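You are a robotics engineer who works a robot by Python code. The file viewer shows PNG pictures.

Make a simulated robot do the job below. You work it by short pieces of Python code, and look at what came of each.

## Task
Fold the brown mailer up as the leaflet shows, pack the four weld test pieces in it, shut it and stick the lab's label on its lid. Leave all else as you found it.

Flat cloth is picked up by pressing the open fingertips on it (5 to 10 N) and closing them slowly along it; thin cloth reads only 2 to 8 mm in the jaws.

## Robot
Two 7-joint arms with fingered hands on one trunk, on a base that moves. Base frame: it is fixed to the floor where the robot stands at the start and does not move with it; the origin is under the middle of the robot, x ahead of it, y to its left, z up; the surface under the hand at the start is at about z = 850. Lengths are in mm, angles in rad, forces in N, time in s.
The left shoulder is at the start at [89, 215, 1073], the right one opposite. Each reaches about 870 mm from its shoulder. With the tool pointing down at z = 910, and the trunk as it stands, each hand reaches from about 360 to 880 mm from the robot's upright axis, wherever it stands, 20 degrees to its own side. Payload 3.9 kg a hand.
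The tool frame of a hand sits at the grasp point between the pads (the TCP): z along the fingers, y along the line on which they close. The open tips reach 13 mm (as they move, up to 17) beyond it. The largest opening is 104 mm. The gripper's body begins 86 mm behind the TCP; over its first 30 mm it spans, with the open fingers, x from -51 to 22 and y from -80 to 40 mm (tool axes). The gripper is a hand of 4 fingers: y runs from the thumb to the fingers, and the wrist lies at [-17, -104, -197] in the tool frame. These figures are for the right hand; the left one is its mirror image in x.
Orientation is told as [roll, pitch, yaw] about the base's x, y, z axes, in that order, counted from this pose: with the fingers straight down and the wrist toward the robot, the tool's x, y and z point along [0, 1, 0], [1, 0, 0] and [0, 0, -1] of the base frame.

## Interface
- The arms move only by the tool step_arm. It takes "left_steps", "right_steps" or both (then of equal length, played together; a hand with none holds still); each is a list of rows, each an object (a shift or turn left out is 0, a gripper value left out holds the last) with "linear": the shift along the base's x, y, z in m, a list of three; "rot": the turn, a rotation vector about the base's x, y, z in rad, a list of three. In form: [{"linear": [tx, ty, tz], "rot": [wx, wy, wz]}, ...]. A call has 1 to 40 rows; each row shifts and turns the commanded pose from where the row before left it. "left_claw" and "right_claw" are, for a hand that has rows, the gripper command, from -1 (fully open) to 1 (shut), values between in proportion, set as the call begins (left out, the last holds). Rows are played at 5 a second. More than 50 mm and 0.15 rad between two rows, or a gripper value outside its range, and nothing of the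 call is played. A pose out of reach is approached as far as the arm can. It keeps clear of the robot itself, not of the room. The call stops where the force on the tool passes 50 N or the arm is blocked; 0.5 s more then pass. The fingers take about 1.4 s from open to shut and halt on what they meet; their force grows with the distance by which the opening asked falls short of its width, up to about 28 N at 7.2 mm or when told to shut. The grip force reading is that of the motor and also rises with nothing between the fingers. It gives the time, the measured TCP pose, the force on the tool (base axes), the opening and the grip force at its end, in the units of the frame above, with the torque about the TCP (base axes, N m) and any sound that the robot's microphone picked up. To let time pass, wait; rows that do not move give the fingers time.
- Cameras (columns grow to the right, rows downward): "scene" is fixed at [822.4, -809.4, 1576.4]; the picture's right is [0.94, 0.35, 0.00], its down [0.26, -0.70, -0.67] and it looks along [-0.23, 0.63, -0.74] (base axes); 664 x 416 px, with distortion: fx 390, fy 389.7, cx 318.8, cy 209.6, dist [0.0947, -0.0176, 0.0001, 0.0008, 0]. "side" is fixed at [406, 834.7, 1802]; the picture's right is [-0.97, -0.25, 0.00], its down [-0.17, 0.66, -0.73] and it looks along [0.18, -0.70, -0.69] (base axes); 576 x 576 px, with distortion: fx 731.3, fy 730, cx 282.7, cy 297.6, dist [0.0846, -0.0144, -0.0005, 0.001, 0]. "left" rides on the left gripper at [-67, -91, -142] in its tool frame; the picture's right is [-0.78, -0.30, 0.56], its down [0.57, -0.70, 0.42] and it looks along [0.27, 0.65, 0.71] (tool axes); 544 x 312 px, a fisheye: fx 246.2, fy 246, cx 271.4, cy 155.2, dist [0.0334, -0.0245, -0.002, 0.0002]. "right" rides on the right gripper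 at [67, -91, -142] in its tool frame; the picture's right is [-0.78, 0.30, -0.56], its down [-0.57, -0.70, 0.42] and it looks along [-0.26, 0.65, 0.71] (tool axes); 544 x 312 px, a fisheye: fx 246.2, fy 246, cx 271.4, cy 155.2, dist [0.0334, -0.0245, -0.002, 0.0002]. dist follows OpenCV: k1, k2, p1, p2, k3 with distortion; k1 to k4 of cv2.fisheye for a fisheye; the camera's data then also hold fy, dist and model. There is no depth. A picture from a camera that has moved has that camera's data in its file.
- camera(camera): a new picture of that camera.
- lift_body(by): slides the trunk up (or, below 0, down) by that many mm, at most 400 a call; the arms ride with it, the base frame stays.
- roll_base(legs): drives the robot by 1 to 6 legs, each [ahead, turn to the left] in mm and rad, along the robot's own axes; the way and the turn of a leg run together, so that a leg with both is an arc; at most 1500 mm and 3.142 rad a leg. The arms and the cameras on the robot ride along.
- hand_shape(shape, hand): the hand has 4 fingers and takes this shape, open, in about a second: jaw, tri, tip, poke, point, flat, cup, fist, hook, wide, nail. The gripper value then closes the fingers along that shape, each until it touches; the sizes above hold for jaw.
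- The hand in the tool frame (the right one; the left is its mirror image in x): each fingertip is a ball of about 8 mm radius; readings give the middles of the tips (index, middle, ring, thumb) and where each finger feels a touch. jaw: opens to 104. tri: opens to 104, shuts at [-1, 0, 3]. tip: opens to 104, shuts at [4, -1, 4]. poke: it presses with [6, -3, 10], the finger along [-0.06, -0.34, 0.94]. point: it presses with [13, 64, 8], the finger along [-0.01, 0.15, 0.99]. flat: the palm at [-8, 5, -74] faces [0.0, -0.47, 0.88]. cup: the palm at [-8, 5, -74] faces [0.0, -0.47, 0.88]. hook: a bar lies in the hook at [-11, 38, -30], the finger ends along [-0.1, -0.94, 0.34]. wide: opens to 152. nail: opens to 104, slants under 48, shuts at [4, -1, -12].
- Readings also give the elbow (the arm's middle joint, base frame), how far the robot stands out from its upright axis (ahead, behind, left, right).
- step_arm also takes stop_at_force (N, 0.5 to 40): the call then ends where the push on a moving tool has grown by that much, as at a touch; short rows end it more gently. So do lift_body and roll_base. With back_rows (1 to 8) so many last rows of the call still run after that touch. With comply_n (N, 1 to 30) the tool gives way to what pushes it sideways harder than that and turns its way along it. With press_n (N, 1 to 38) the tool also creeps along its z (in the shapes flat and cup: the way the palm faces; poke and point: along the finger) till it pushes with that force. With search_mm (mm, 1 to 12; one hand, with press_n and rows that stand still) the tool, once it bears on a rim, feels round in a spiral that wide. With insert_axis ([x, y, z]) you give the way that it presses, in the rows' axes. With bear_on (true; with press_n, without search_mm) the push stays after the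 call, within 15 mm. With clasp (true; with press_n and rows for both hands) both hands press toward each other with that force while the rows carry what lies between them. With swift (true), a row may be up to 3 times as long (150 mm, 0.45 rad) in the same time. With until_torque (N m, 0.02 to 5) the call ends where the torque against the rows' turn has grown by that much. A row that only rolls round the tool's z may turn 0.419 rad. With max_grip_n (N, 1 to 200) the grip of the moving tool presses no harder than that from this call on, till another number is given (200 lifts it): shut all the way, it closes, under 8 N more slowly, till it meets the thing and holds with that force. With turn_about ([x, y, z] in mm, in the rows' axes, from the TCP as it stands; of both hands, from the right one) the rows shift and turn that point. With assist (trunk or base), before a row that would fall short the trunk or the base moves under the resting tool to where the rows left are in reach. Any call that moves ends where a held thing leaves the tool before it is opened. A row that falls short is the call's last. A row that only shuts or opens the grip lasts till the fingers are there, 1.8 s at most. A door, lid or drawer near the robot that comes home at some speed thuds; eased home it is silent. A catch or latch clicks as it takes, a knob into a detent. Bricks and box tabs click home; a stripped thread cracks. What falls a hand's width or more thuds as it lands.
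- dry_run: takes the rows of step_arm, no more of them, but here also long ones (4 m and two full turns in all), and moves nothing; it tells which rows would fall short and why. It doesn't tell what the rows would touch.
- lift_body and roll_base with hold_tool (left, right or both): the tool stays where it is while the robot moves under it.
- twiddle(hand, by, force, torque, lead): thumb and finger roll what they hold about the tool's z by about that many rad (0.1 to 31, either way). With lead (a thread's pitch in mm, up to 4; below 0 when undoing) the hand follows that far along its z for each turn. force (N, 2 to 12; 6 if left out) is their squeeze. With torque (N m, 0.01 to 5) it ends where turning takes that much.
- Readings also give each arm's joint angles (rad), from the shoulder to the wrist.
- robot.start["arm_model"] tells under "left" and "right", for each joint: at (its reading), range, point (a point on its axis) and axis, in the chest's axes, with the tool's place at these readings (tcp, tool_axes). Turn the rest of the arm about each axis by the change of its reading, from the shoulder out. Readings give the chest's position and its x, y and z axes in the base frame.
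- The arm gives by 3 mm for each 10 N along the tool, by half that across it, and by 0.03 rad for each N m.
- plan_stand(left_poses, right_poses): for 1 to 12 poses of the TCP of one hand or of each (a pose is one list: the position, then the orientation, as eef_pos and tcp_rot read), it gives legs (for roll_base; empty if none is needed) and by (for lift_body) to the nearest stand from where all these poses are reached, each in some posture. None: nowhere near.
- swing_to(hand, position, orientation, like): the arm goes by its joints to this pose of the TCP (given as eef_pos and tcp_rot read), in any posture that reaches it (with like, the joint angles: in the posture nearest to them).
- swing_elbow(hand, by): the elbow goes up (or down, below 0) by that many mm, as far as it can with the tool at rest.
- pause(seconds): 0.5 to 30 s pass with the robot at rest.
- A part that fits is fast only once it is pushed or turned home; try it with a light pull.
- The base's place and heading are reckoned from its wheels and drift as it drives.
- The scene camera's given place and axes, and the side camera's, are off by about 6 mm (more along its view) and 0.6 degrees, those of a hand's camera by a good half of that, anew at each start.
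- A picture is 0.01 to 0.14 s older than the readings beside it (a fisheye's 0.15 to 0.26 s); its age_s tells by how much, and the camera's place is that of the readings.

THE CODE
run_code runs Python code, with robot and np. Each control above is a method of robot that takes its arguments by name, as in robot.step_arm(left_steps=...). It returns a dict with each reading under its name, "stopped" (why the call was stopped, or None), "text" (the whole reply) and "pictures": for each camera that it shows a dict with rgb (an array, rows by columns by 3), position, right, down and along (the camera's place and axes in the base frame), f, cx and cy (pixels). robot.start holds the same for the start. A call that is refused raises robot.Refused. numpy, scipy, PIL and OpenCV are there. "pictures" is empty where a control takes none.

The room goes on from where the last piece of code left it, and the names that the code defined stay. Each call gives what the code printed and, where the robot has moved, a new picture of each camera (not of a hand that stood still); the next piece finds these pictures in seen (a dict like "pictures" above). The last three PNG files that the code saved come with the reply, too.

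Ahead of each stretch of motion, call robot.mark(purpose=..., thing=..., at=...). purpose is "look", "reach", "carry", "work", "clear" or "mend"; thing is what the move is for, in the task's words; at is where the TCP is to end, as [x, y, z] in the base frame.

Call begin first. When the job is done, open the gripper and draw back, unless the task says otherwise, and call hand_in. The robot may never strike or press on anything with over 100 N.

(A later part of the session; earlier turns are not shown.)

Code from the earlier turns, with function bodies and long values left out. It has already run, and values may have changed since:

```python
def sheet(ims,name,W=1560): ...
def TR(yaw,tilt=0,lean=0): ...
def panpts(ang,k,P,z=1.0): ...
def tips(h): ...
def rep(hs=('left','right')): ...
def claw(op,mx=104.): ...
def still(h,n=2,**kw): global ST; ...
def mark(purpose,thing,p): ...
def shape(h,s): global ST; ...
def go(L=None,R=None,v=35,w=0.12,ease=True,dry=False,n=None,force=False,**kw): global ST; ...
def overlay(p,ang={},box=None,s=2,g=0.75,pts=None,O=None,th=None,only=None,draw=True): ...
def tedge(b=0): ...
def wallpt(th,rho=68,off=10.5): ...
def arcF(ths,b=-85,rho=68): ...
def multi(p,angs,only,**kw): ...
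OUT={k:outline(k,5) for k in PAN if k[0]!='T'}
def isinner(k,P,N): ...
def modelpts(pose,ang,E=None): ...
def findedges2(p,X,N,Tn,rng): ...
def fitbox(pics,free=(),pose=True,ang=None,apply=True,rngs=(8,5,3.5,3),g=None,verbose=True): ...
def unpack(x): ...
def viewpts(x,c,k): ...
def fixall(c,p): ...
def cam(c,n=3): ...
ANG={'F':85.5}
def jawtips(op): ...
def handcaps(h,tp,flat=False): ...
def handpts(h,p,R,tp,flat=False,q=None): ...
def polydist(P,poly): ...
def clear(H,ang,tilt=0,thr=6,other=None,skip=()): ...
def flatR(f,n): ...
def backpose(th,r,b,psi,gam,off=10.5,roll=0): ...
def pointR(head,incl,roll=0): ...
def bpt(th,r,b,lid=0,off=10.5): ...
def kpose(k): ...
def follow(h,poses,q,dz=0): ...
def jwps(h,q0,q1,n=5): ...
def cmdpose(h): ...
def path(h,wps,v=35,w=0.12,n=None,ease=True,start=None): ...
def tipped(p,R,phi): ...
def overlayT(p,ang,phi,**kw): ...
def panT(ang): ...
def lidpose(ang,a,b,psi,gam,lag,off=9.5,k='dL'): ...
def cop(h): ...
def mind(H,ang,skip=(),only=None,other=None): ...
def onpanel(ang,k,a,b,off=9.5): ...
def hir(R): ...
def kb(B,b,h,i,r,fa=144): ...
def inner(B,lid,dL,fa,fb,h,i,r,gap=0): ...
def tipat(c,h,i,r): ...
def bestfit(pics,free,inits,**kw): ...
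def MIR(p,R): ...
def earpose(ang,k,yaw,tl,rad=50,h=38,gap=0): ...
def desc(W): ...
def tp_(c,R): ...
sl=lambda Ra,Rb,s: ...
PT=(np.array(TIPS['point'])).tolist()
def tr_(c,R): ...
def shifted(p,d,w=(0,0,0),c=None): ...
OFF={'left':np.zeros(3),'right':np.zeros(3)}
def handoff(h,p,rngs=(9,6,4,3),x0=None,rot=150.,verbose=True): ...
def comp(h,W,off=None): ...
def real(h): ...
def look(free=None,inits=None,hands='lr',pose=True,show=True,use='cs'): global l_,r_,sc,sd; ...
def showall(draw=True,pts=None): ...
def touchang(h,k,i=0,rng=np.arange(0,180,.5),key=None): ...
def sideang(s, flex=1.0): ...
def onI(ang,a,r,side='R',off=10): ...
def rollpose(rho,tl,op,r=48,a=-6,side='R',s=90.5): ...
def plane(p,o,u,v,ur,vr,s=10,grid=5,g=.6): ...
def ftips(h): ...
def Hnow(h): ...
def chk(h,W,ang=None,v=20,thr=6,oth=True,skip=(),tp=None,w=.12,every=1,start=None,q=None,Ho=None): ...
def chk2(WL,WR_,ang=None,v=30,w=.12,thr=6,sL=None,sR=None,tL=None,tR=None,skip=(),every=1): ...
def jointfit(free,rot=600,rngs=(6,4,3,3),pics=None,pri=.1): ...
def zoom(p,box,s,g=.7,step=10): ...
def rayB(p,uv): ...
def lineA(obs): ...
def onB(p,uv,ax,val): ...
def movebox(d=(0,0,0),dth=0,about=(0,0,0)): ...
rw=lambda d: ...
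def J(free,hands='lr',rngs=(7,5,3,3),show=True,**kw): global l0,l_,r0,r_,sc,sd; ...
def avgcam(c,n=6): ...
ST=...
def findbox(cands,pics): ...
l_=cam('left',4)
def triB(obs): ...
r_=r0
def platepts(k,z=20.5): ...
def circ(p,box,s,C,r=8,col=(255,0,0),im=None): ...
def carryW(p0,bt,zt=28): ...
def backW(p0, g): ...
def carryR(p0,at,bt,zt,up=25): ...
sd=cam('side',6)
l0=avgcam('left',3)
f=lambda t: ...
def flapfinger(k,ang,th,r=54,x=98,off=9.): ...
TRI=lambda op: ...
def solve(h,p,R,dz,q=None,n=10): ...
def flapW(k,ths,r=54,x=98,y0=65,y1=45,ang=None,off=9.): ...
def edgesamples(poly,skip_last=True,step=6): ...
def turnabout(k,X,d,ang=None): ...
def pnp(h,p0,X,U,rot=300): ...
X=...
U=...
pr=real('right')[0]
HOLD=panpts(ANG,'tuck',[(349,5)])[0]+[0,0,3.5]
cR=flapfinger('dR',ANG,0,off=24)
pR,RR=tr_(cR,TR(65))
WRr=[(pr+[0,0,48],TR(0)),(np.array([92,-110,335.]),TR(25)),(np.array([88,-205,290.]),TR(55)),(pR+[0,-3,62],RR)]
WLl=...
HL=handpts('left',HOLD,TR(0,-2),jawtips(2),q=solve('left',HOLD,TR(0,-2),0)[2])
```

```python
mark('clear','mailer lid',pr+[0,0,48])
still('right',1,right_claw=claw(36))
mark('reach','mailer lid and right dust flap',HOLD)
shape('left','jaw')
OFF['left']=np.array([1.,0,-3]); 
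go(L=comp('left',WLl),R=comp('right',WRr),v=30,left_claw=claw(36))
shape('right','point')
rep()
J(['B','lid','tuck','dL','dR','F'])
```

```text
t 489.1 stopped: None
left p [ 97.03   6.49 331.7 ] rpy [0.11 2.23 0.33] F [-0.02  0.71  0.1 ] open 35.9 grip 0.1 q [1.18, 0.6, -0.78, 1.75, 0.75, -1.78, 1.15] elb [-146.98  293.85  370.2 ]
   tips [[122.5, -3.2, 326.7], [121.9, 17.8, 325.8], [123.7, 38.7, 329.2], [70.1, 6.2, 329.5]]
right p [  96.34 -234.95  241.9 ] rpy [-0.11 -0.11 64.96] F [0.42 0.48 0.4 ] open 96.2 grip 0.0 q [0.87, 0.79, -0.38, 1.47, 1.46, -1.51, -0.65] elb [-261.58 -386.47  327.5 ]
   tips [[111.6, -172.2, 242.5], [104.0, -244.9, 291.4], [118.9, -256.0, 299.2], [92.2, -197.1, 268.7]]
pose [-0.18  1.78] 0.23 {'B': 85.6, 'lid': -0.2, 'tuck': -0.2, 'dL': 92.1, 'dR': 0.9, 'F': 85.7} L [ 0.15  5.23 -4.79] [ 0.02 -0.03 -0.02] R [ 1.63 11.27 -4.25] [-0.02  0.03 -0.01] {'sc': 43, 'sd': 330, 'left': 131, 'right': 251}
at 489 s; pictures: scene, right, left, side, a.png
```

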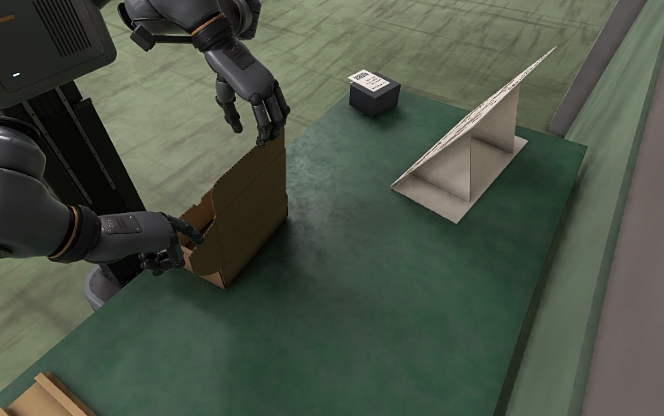

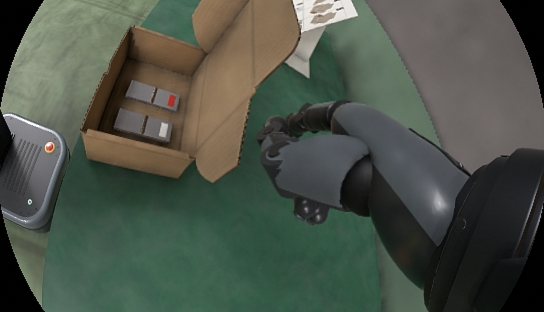

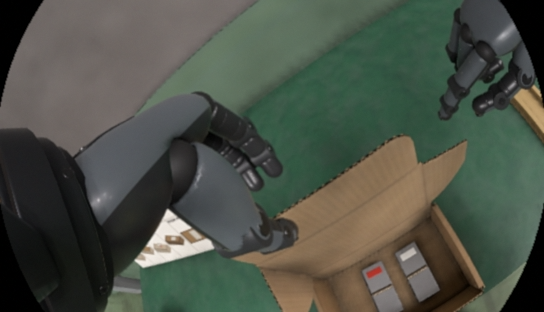

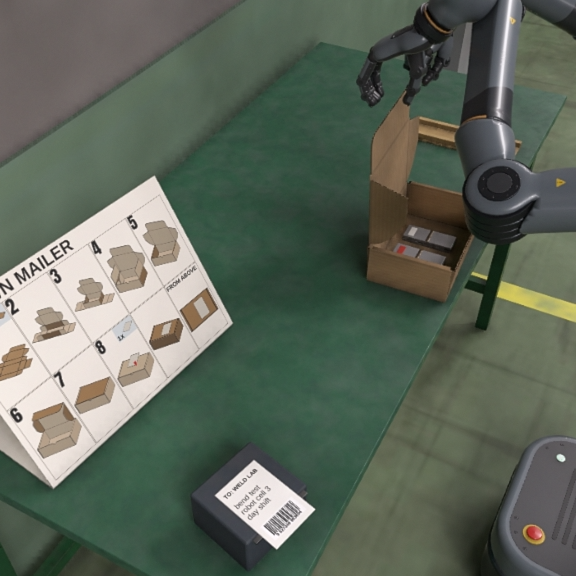

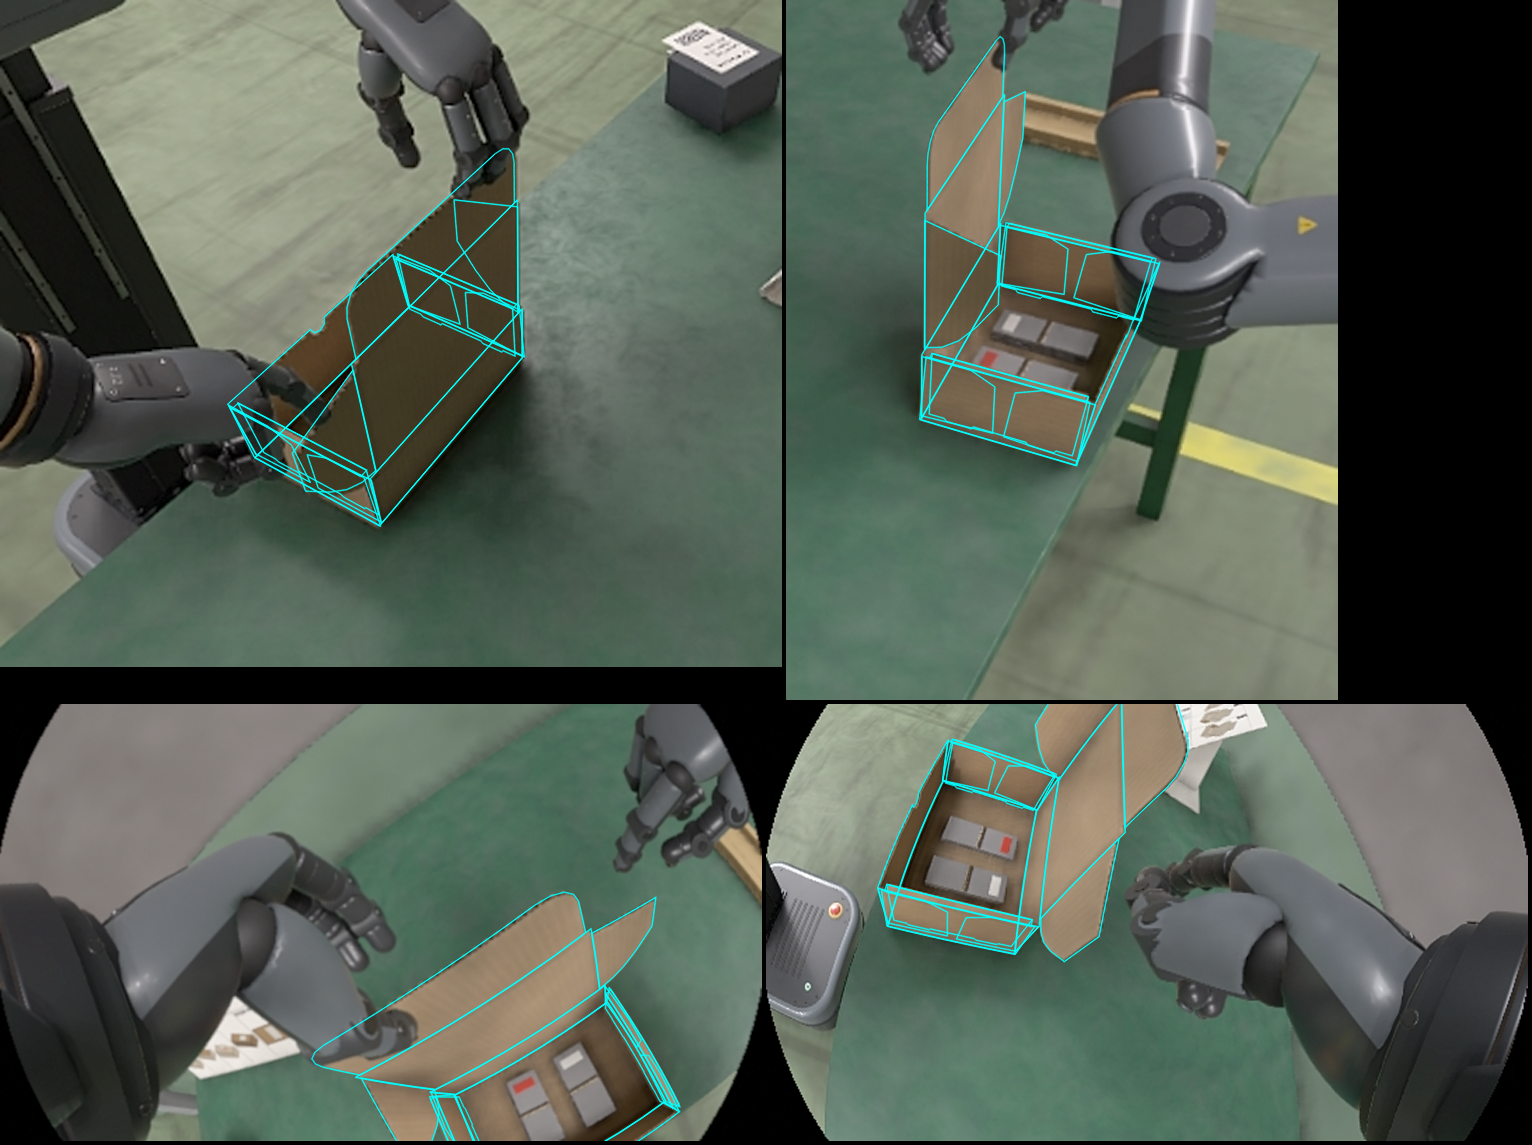

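```python
HOLD=panpts(ANG,'tuck',[(351,5)])[0]+[0,0,3.5]
pR,RR=tr_(flapfinger('dR',ANG,0,r=56,off=22),TR(65))
print(HOLD,real('left')[0],pR,real('right')[0])
go(L=comp('left',[(HOLD+[1,0,25],TR(0,-2)),(HOLD,TR(0,-2))]),R=comp('right',[(pR,RR)]),v=15)
mark('work','mailer lid',HOLD)
still('left',1,left_claw=1.0)
rep()
J(['B','lid','tuck','dL','dR','F'],show=False)
W=flapW('dR',[2,25,50,70,90,108],r=56,off=8.5)
mark('work','right dust flap',flapW('dR',[135],r=56)[0][0])
go(R=comp('right',W),v=10,w=.08)
rep()
ANG['dR']=104.
J(['B','lid','tuck','dL','dR','F'])
touchang('right','dR',rng=np.arange(60,150,.5))
```

```text
[ 98.54   5.   278.11] [ 97.38   9.56 326.91] [  98.01 -227.97  174.08] [  97.22 -225.83  237.65]
t 493.7 stopped: None
left p [100.68  -0.35 281.  ] rpy [-0.06  2.01 -0.12] F [ 0.21 -0.06  0.  ] open 0.1 grip 27.9 q [1.11, 0.6, -0.84, 1.77, 0.7, -1.7, 1.18] elb [-154.16  301.32  349.6 ]
   tips [[104.9, -7.1, 277.3], [106.0, 10.0, 276.7], [105.4, 29.7, 280.2], [91.7, -0.6, 279.9]]
right p [  97.04 -237.87  178.  ] rpy [-0.11 -0.11 64.74] F [-0.52 -0.5  -0.1 ] open 0.0 grip 0.1 q [0.79, 0.75, -0.41, 1.43, 1.42, -1.42, -0.73] elb [-275.77 -382.15  303.1 ]
   tips [[112.1, -175.3, 178.2], [103.6, -249.4, 234.8], [120.1, -259.5, 239.6], [93.4, -203.3, 203.7]]
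  > left_mean force: [0.02, 0.0, 0.2]
  > left_touch: [[-7.1, -1.4, 3.4], [11.3, -1.1, 3.1], [30.3, -1.6, 0.0], [0.3, -4.1, 3.1]]
  > right_mean force: [-0.01, 0.1, -0.16]
  > left joints allow a turn about the tool's z of: [2.443, -1.745]
pose [0.2  0.52] 0.11 {'B': 85.6, 'lid': 0.0, 'tuck': -0.2, 'dL': 91.4, 'dR': 1.2, 'F': 85.7} L [ 0.84  6.16 -3.45] [ 0.02 -0.05  0.  ] R [ 0.76 11.95 -3.4 ] [-0.01  0.01  0.02] {'sc': 45, 'sd': 295, 'left': 117, 'right': 222}
t 497.7 stopped: None
left p [ 98.72  -0.25 281.2 ] rpy [-0.17  2.01 -0.29] F [-0.19  1.69  0.4 ] open 0.1 grip 27.8 q [1.11, 0.6, -0.84, 1.77, 0.7, -1.69, 1.18] elb [-154.33  303.13  346.5 ]
   tips [[103.0, -7.0, 277.5], [104.0, 10.1, 276.9], [103.5, 29.8, 280.3], [89.8, -0.5, 280.1]]
right p [   2.56 -168.94  182.6 ] rpy [ 0.23  0.23 49.9 ] F [ 0.3  -1.17 -0.6 ] open 96.0 grip 0.1 q [0.5, 0.85, -0.41, 2.05, 1.16, -1.32, -0.12] elb [-346.96 -414.47  266.5 ]
   tips [[32.5, -113.4, 182.5], [6.5, -181.7, 239.4], [19.8, -195.7, 244.1], [8.1, -134.5, 208.3]]
  > left_touch: [[-7.1, -1.8, 3.2], [11.0, -0.8, 3.2], [30.9, 0.7, -0.5], [0.1, -4.4, 2.5]]
  > right_touch: [[17.9, 68.9, -1.7], -, -, -]
  > right joints allow a turn about the tool's z of: [1.571, -2.618]
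pose [-4.74  1.79] -1.87 {'B': 84.4, 'lid': 0.4, 'tuck': -0.7, 'dL': 91.2, 'dR': 101.7, 'F': 87.6} L [ 1.64  3.32 -2.55] [ 0.05 -0.01 -0.04] R [ 4.81  7.28 -3.78] [ 0.01 -0.01 -0.02] {'sc': 76, 'sd': 282, 'left': 86, 'right': 274}
touch [ 46.26 -97.91 180.31] dR 105.0 [ 252.34 -157.81    0.05]
at 498 s; pictures: scene, right, left, side, a.png
```

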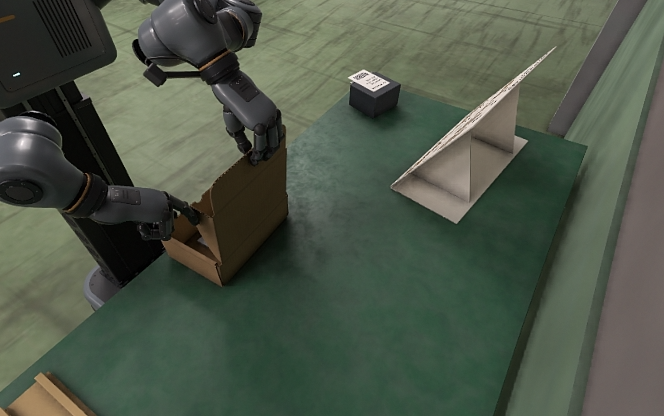

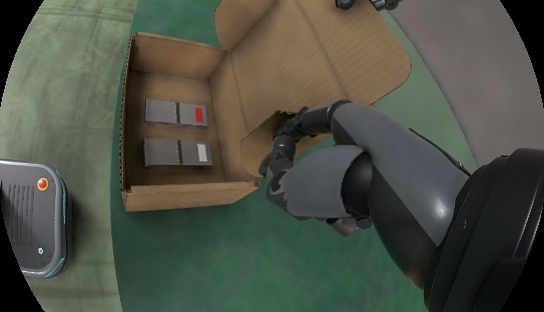

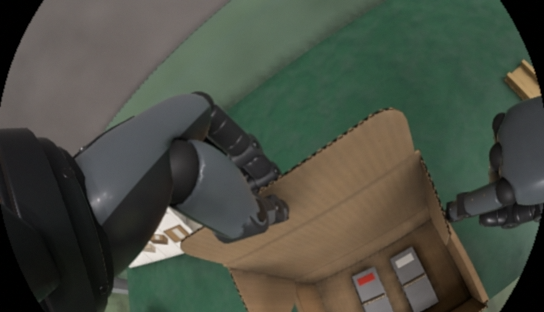

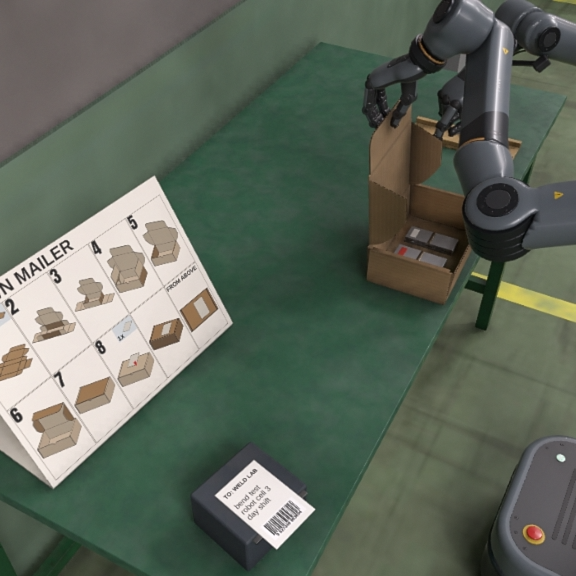

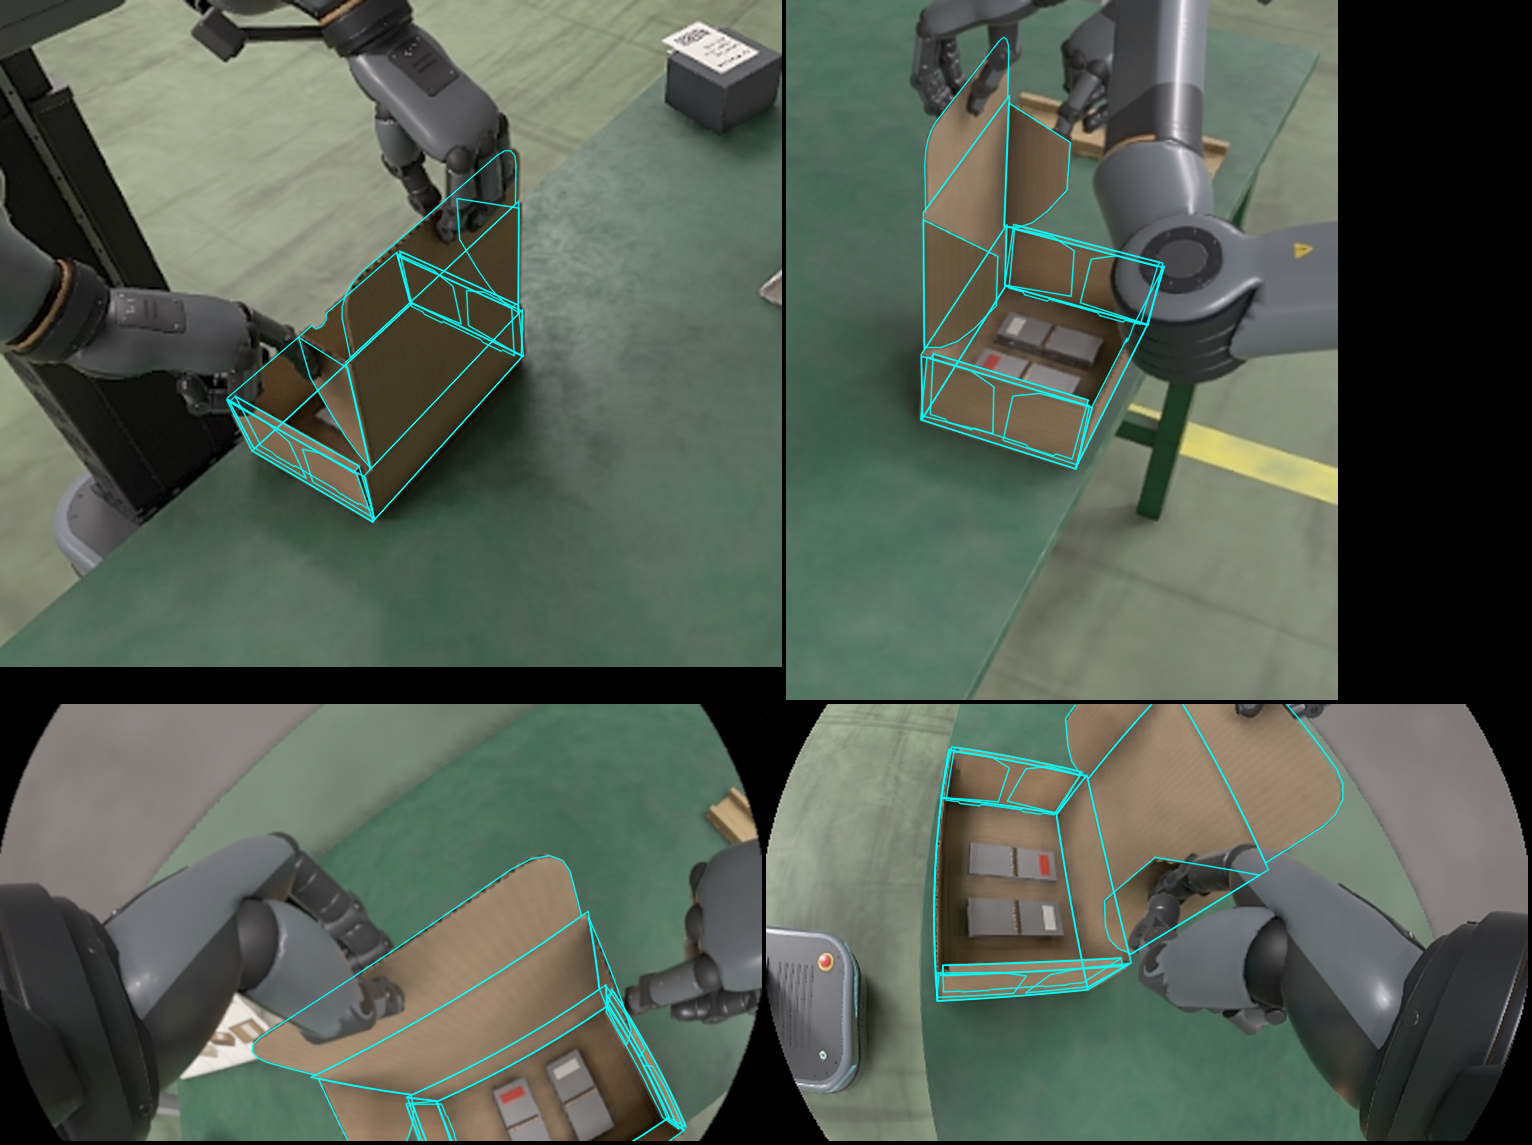

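```python
print(tedge(120),tedge(-120))
c=tips('right')[0]+OFF['right']
W=[tr_(turnabout('dR',c,d),TR(y)) for d,y in ((18,47),(35,43))]
print(clear(handpts('right',*W[-1],PT),{**ANG,'dR':136},thr=16,other=Hnow('left')))
go(R=comp('right',W),v=7,w=.08)
rep(['right'])
ANG['dR']=133.
J(['B','lid','tuck','dL','dR','F'],show=False)
touchang('right','dR',rng=np.arange(60,150,.5))
sheet([overlay(l_,ANG,(340,95,510,312),s=4),overlay(r_,ANG,(190,40,380,215),s=4),overlay(sd,ANG,(380,90,470,200),s=7)],'b.png')
```

```text
-86.0772071704557 -93.29457257840374
{'index/dR': -3.8}
t 499.6 stopped: None
right p [  12.47 -140.67  181.7 ] rpy [-0.06 -0.11 42.83] F [-1.62 -1.05  1.5 ] open 96.0 grip 0.1 q [0.51, 0.8, -0.49, 2.1, 0.96, -1.32, 0.13] elb [-323.8 -413.6  256.4]
   tips [[48.2, -89.4, 181.5], [14.3, -153.9, 238.5], [25.8, -169.4, 243.3], [22.0, -107.2, 207.4]]
  > left_touch: [[-6.8, -0.8, 3.2], [10.2, -0.6, 2.9], [29.7, -0.6, -0.3], [0.4, -3.8, 2.2]]
  > right_touch: [[16.7, 68.7, -1.6], -, -, -]
  > right joints allow a turn about the tool's z of: [1.396, -2.443]
pose [0.24 0.01] 0.07 {'B': 84.4, 'lid': 0.5, 'tuck': 0.1, 'dL': 91.4, 'dR': 128.2, 'F': 86.8} L [ 1.35  3.48 -2.5 ] [-0.    0.   -0.04] R [ 4.38  6.59 -3.65] [0.06 0.03 0.01] {'sc': 71, 'sd': 281, 'left': 119, 'right': 261}
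touch [ 55.54 -75.2  179.77] dR 133.5 [ 252.66 -160.4    -0.02]
at 500 s; pictures: scene, right, side, b.png
```

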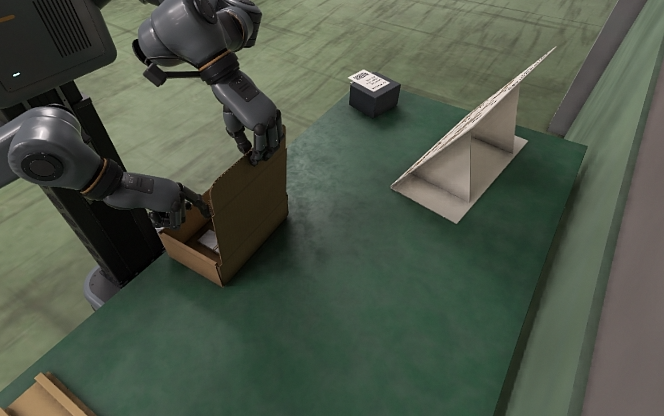

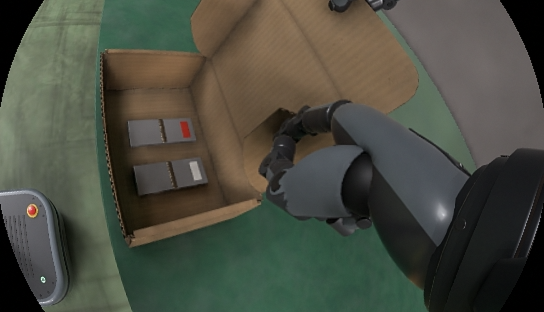

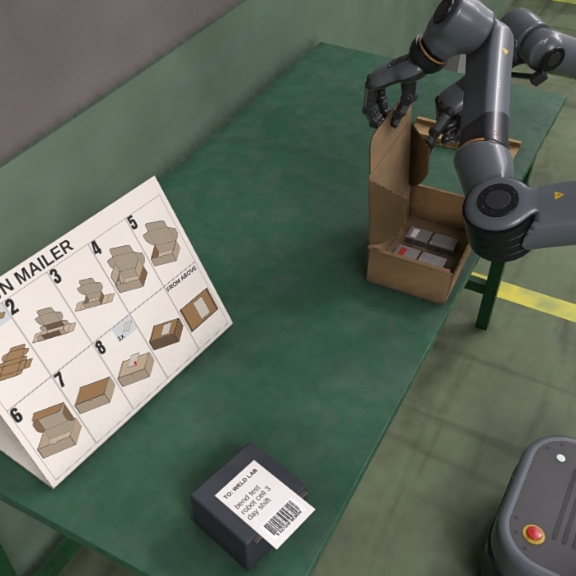

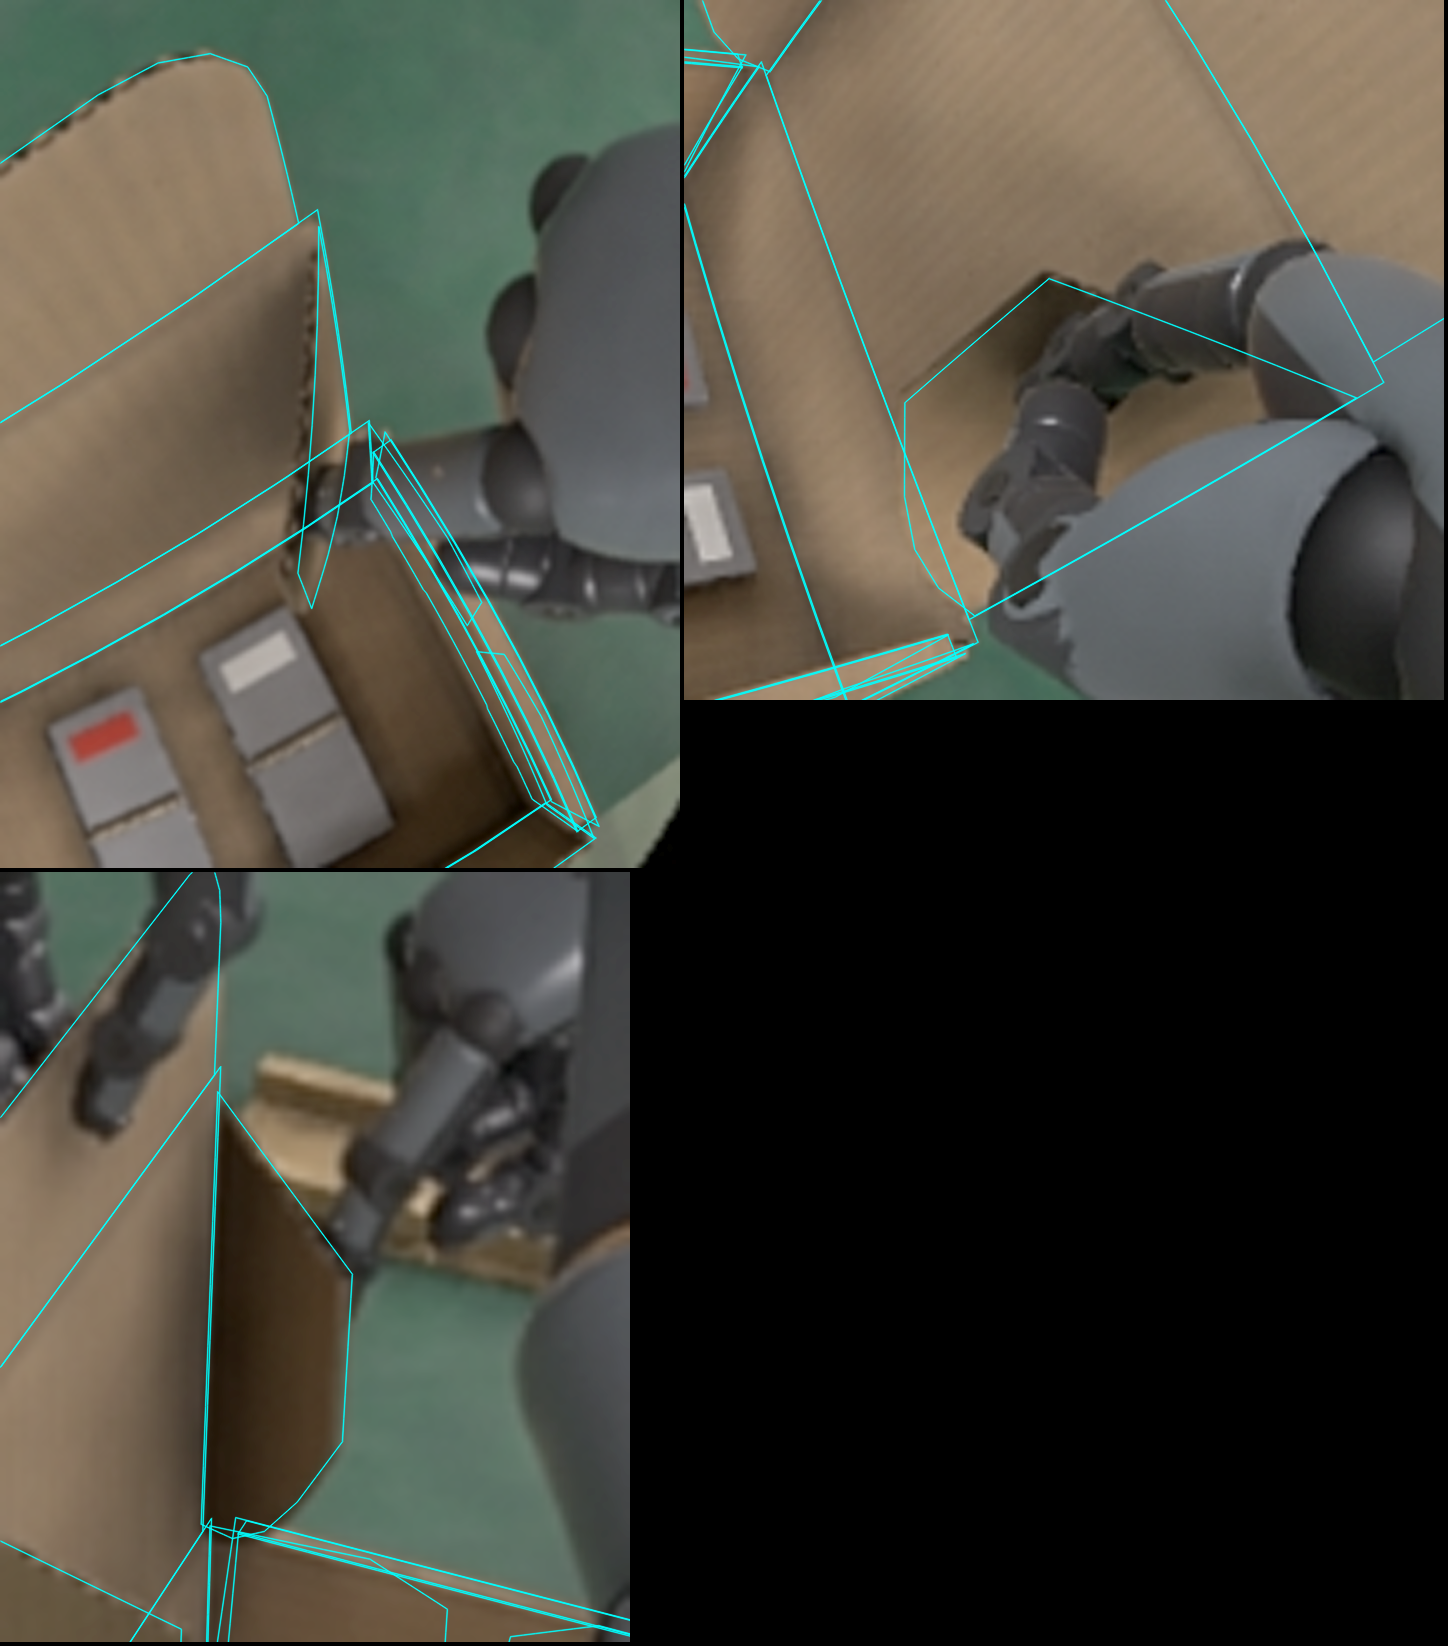

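```python
ANG['dR']=130.6
c=tips('right')[0]+OFF['right']
go(R=comp('right',[tr_(turnabout('dR',c,4.5),TR(42))]),v=4,w=.08)
l1=shifted(cam('left',3),OFF['left'])
Wb=[tr_(turnabout('dR',c,-18),TR(45)),tr_(turnabout('dR',c,-44)+[0,-3,0],TR(50)),tr_(np.array([50,-150,200.]),TR(60)),tr_(np.array([72,-152,214.]),TR(70))]
mark('clear','right dust flap',Wb[-1][0])
go(R=comp('right',Wb),v=14,w=.08)
rep()
ANG['dR']=93.
J(['B','lid','tuck','dL','dR','F'],show=False)
sheet([overlay(l1,{**ANG,'dR':135},(340,95,510,312),s=4),overlay(l_,ANG,(340,95,510,312),s=4),overlay(r_,ANG,(60,0,400,215),s=3),overlay(sd,ANG,(355,80,495,310),s=3)],'b.png')
```

```text
t 503.3 stopped: None
left p [103.05   1.06 281.1 ] rpy [-0.23  2.06  1.34] F [0.09 1.04 0.6 ] open 0.1 grip 28.6 q [1.11, 0.6, -0.84, 1.77, 0.7, -1.69, 1.18] elb [-159.22  296.48  346.5 ]
   tips [[107.5, -5.6, 277.4], [106.6, 12.3, 276.9], [107.0, 31.3, 280.2], [94.1, 0.5, 280.0]]
right p [  57.82 -220.36  215.8 ] rpy [ 0.11  0.11 69.98] F [ 0.32 -0.55 -0.6 ] open 0.0 grip 0.1 q [0.71, 0.85, -0.36, 1.7, 1.49, -1.48, -0.61] elb [-283.1  -417.21  304.5 ]
   tips [[67.2, -156.5, 215.2], [65.7, -231.1, 272.6], [83.1, -239.6, 277.4], [51.2, -186.2, 241.5]]
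  > left_touch: [[-6.8, -1.3, 2.7], [11.5, -0.4, 2.7], [29.8, 0.0, -0.6], [-0.4, -4.4, 3.0]]
  > right joints allow a turn about the tool's z of: [2.094, -2.443]
pose [0.63 1.6 ] 0.13 {'B': 85.4, 'lid': -0.7, 'tuck': -0.5, 'dL': 90.8, 'dR': 92.3, 'F': 85.6} L [ 1.22  5.54 -2.21] [ 0.   -0.02  0.02] R [ 3.33 11.63 -3.9 ] [ 0.    0.03 -0.12] {'sc': 81, 'sd': 283, 'left': 94, 'right': 270}
at 503 s; pictures: scene, right, side, b.png
```

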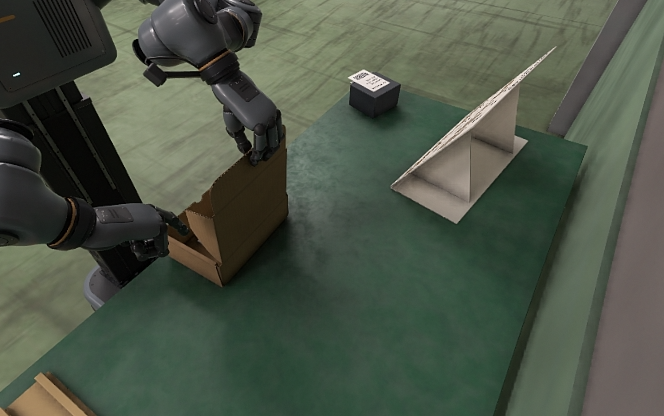

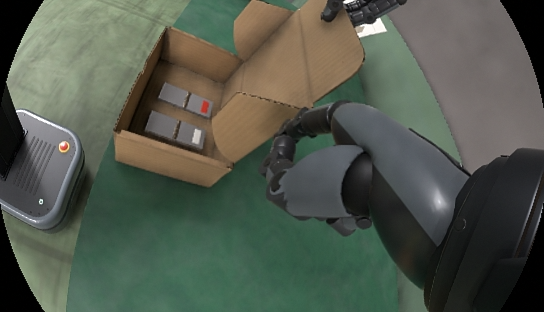

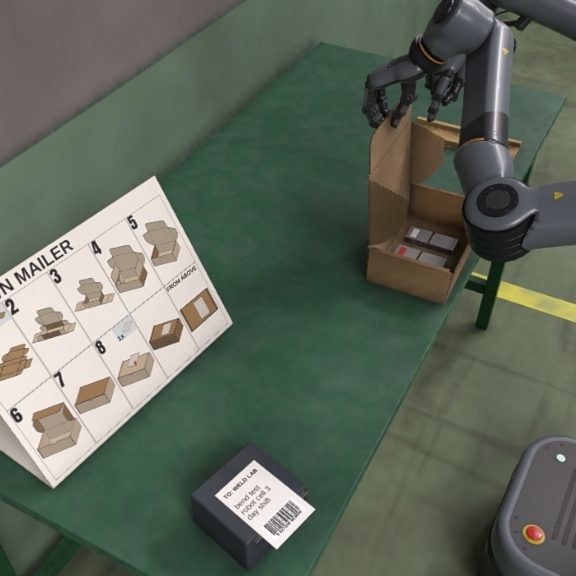

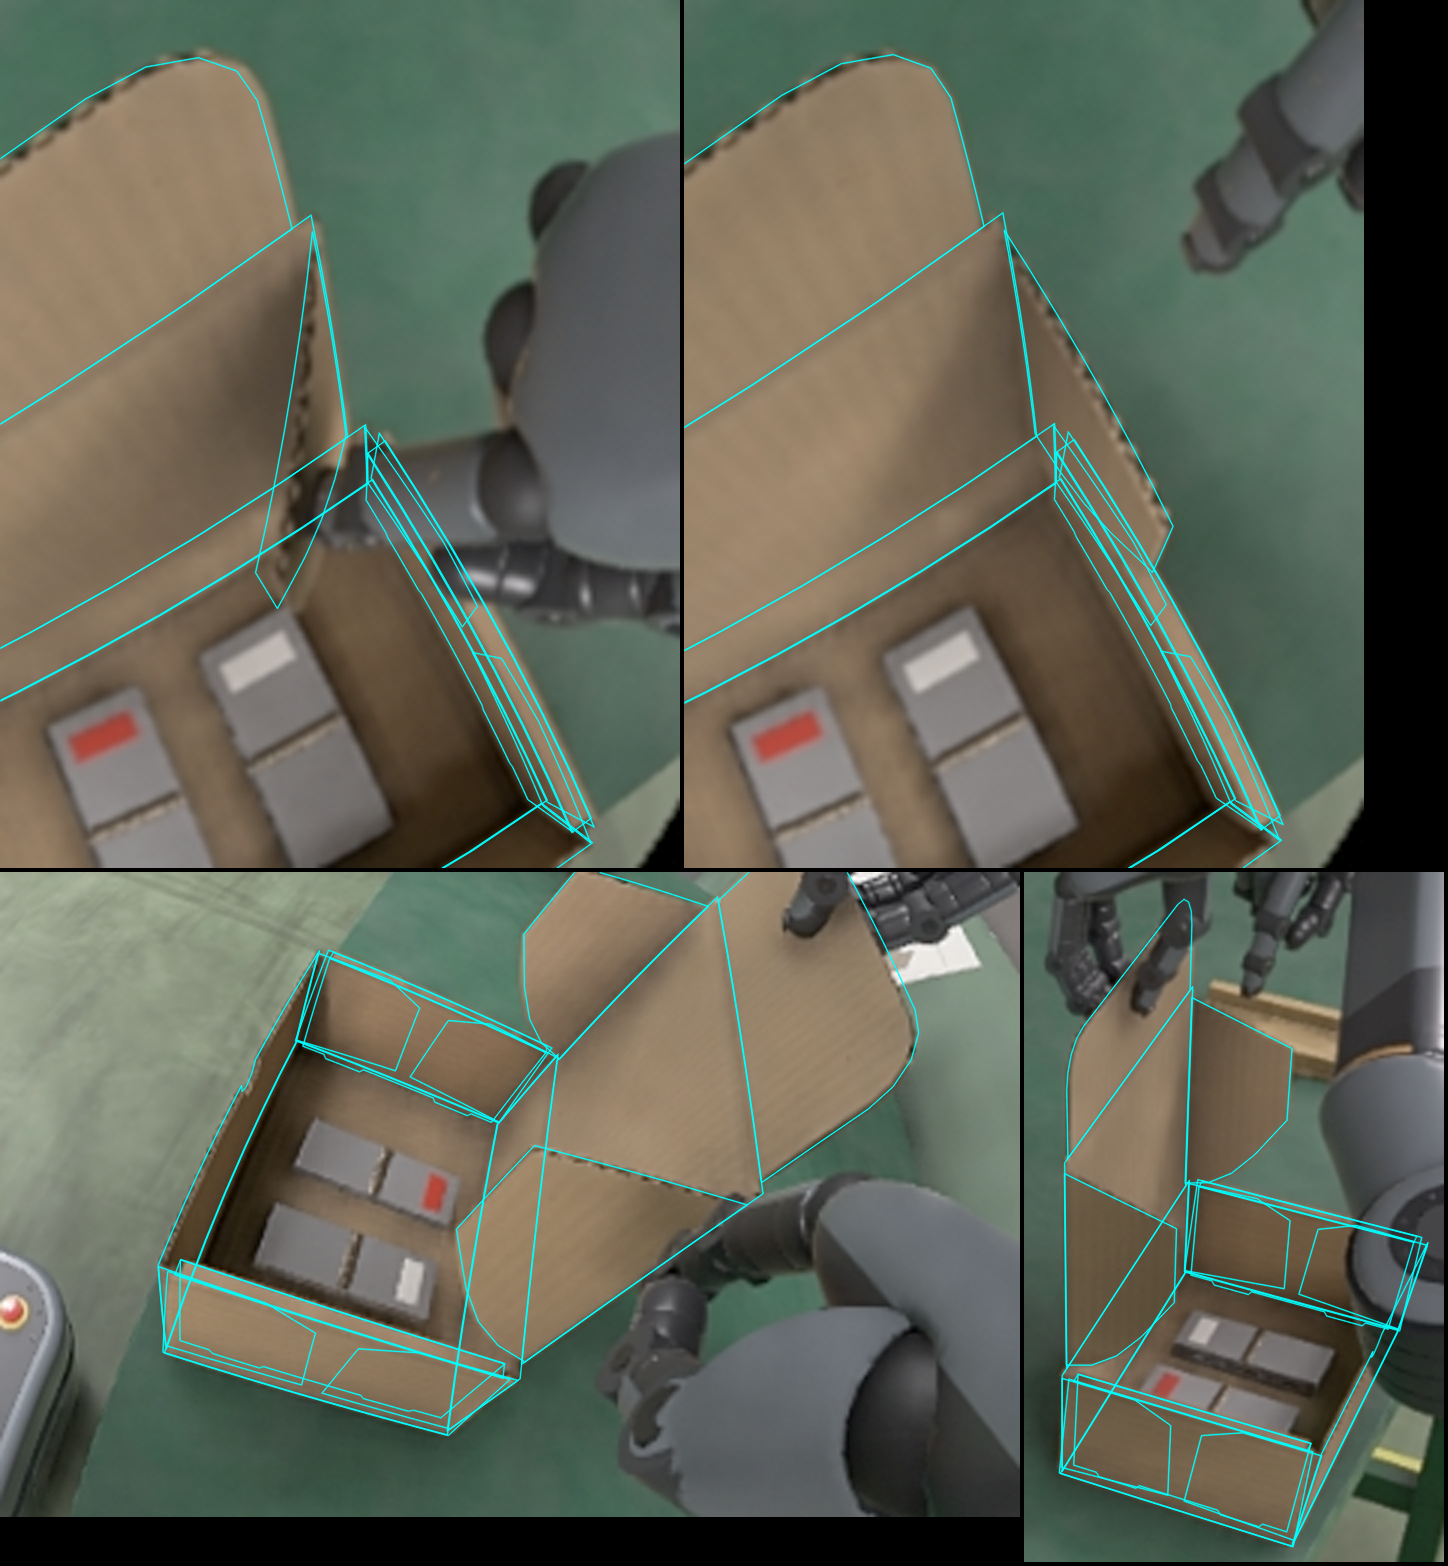

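```python
PP=np.array([0,-2.5,3.])
p,R=real('left'); P0=p+R@PP; Rt,tt=panT(ANG)['tuck']; loc=Rt.T@(P0-tt); print(loc,ANG['B']+ANG['lid'])
A0=dict(ANG)
def tuckpose(t,eps,tilt,B=None,yaw=1.0):
    B=A0['B'] if B is None else B
    A={**A0,'B':B,'lid':180-eps-B,'tuck':t}; Rt,tt=panT(A)['tuck']; P=Rt@np.array([loc[0],loc[1],1.])+tt; R=TR(yaw,tilt); return (P-R@PP,R),A
e0=180-A0['B']-A0['lid']
SEQ=[(8,e0,13),(18,e0,28),(30,e0,41),(45,e0-1,52),(60,92,62),(75,88,73),(88,84,83),(100,80,92)]
q=ST['left_joint angles']; HR=Hnow('right'); prev=real('left')
for t,e,tl in SEQ:
    (p,R),A=tuckpose(t,e,tl); F=follow('left',path('left',[(p,R)],15,.08,start=prev),q); q,er,pts=F[-1]; prev=(p,R)
    print(t,p.round(0),round(er,1),q.round(2),pts[3].round(0),clear(handpts('left',p,R,ftips('left'),q=pts),A,thr=15,other=HR,skip=[(n,'tuck') for n in('index','middle','ring','thumb')]))
go(L=comp('left',[tuckpose(*s)[0] for s in SEQ]),v=10,w=.08,dry=True);
```

```text
[352.58   4.7    1.56] 84.68711186445455
8 [ 96.   5. 280.] 0.0 [ 1.01  0.69 -0.93  1.96  0.41 -1.6   1.29] [-174.  324.  331.] {}
18 [ 87.   5. 279.] 0.0 [ 0.94  0.74 -1.06  2.06  0.06 -1.54  1.42] [-189.  343.  317.] {}
30 [ 76.   5. 276.] 0.0 [ 0.88  0.77 -1.18  2.08 -0.27 -1.5   1.55] [-201.  353.  305.] {}
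45 [ 61.   5. 268.] 0.0 [ 0.84  0.77 -1.29  2.05 -0.56 -1.51  1.67] [-211.  358.  295.] {}
60 [ 45.   5. 257.] 0.0 [ 0.81  0.76 -1.39  1.99 -0.81 -1.55  1.78] [-217.  358.  284.] {}
75 [ 28.   5. 242.] 0.0 [ 0.79  0.73 -1.49  1.87 -1.06 -1.62  1.9 ] [-221.  351.  273.] {}
88 [ 16.   5. 226.] 0.0 [ 0.78  0.67 -1.55  1.72 -1.24 -1.71  2.  ] [-223.  339.  261.] {}
100 [  8.   5. 211.] 0.0 [ 0.77  0.61 -1.6   1.55 -1.37 -1.79  2.09] [-223.  323.  251.] {}
26 ['every row is in reach']
at 503 s; pictures: scene, side
```

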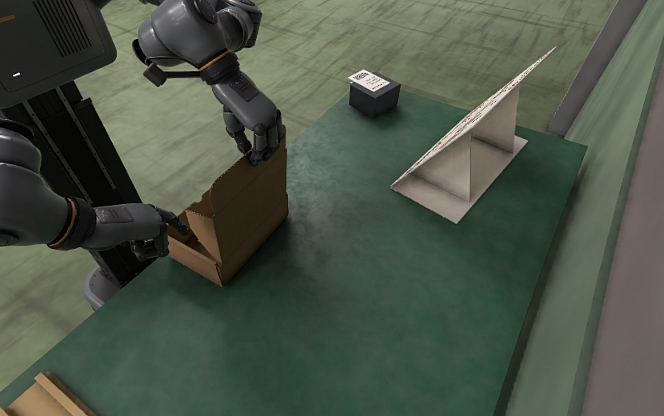

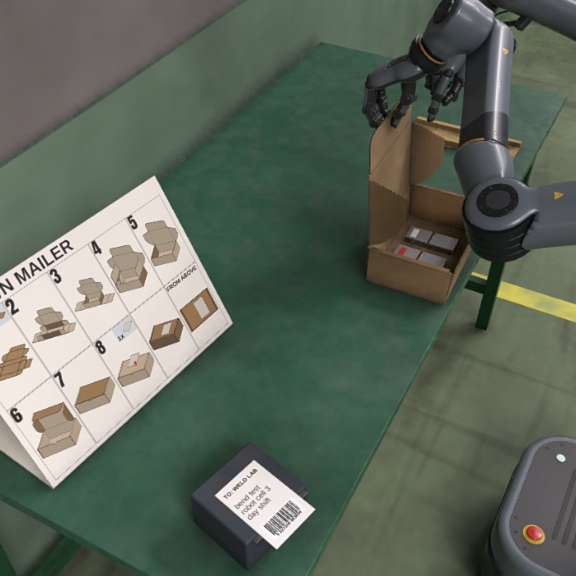

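```python
mark('work','mailer tuck flap',tuckpose(*SEQ[-1])[0][0])
go(L=comp('left',[tuckpose(*s)[0] for s in SEQ[:3]]),v=8,w=.08,stop_at_force=16)
rep(['left']); print(ST['left_torque'])
ANG['tuck']=28.
J(['B','lid','tuck','dL','dR','F'],rngs=(10,7,4,3,3))
```

```text
t 507.0 stopped: None
left p [ 74.92  -3.06 281.2 ] rpy [  0.   -40.91   1.2 ] F [-1.59 -0.22  1.7 ] open 0.1 grip 27.5 q [0.92, 0.75, -1.2, 2.07, -0.24, -1.53, 1.56] elb [-197.13  349.42  312.2 ]
   tips [[80.6, -10.1, 281.9], [81.4, 7.9, 281.1], [78.2, 27.1, 283.8], [69.9, -4.1, 273.6]]
  > left_touch: [[-6.8, 0.6, 2.8], [10.6, -0.8, 0.9], [29.5, 0.0, -2.6], [-0.8, -4.5, 3.6]]
  > left joints allow a turn about the tool's z of: [5.236, -1.396]
[0.1, 0.23, -0.15]
pose [ 8.3  -8.74] 4.57 {'B': 84.6, 'lid': 5.7, 'tuck': 15.3, 'dL': 92.6, 'dR': 92.4, 'F': 86.4} L [ 0.22  3.61 -1.5 ] [ 0.05 -0.01 -0.02] R [ 4.46 10.16 -2.87] [ 0.04  0.08 -0.04] {'sc': 100, 'sd': 281, 'left': 55, 'right': 259}
at 507 s; pictures: scene, left, side, a.png
```

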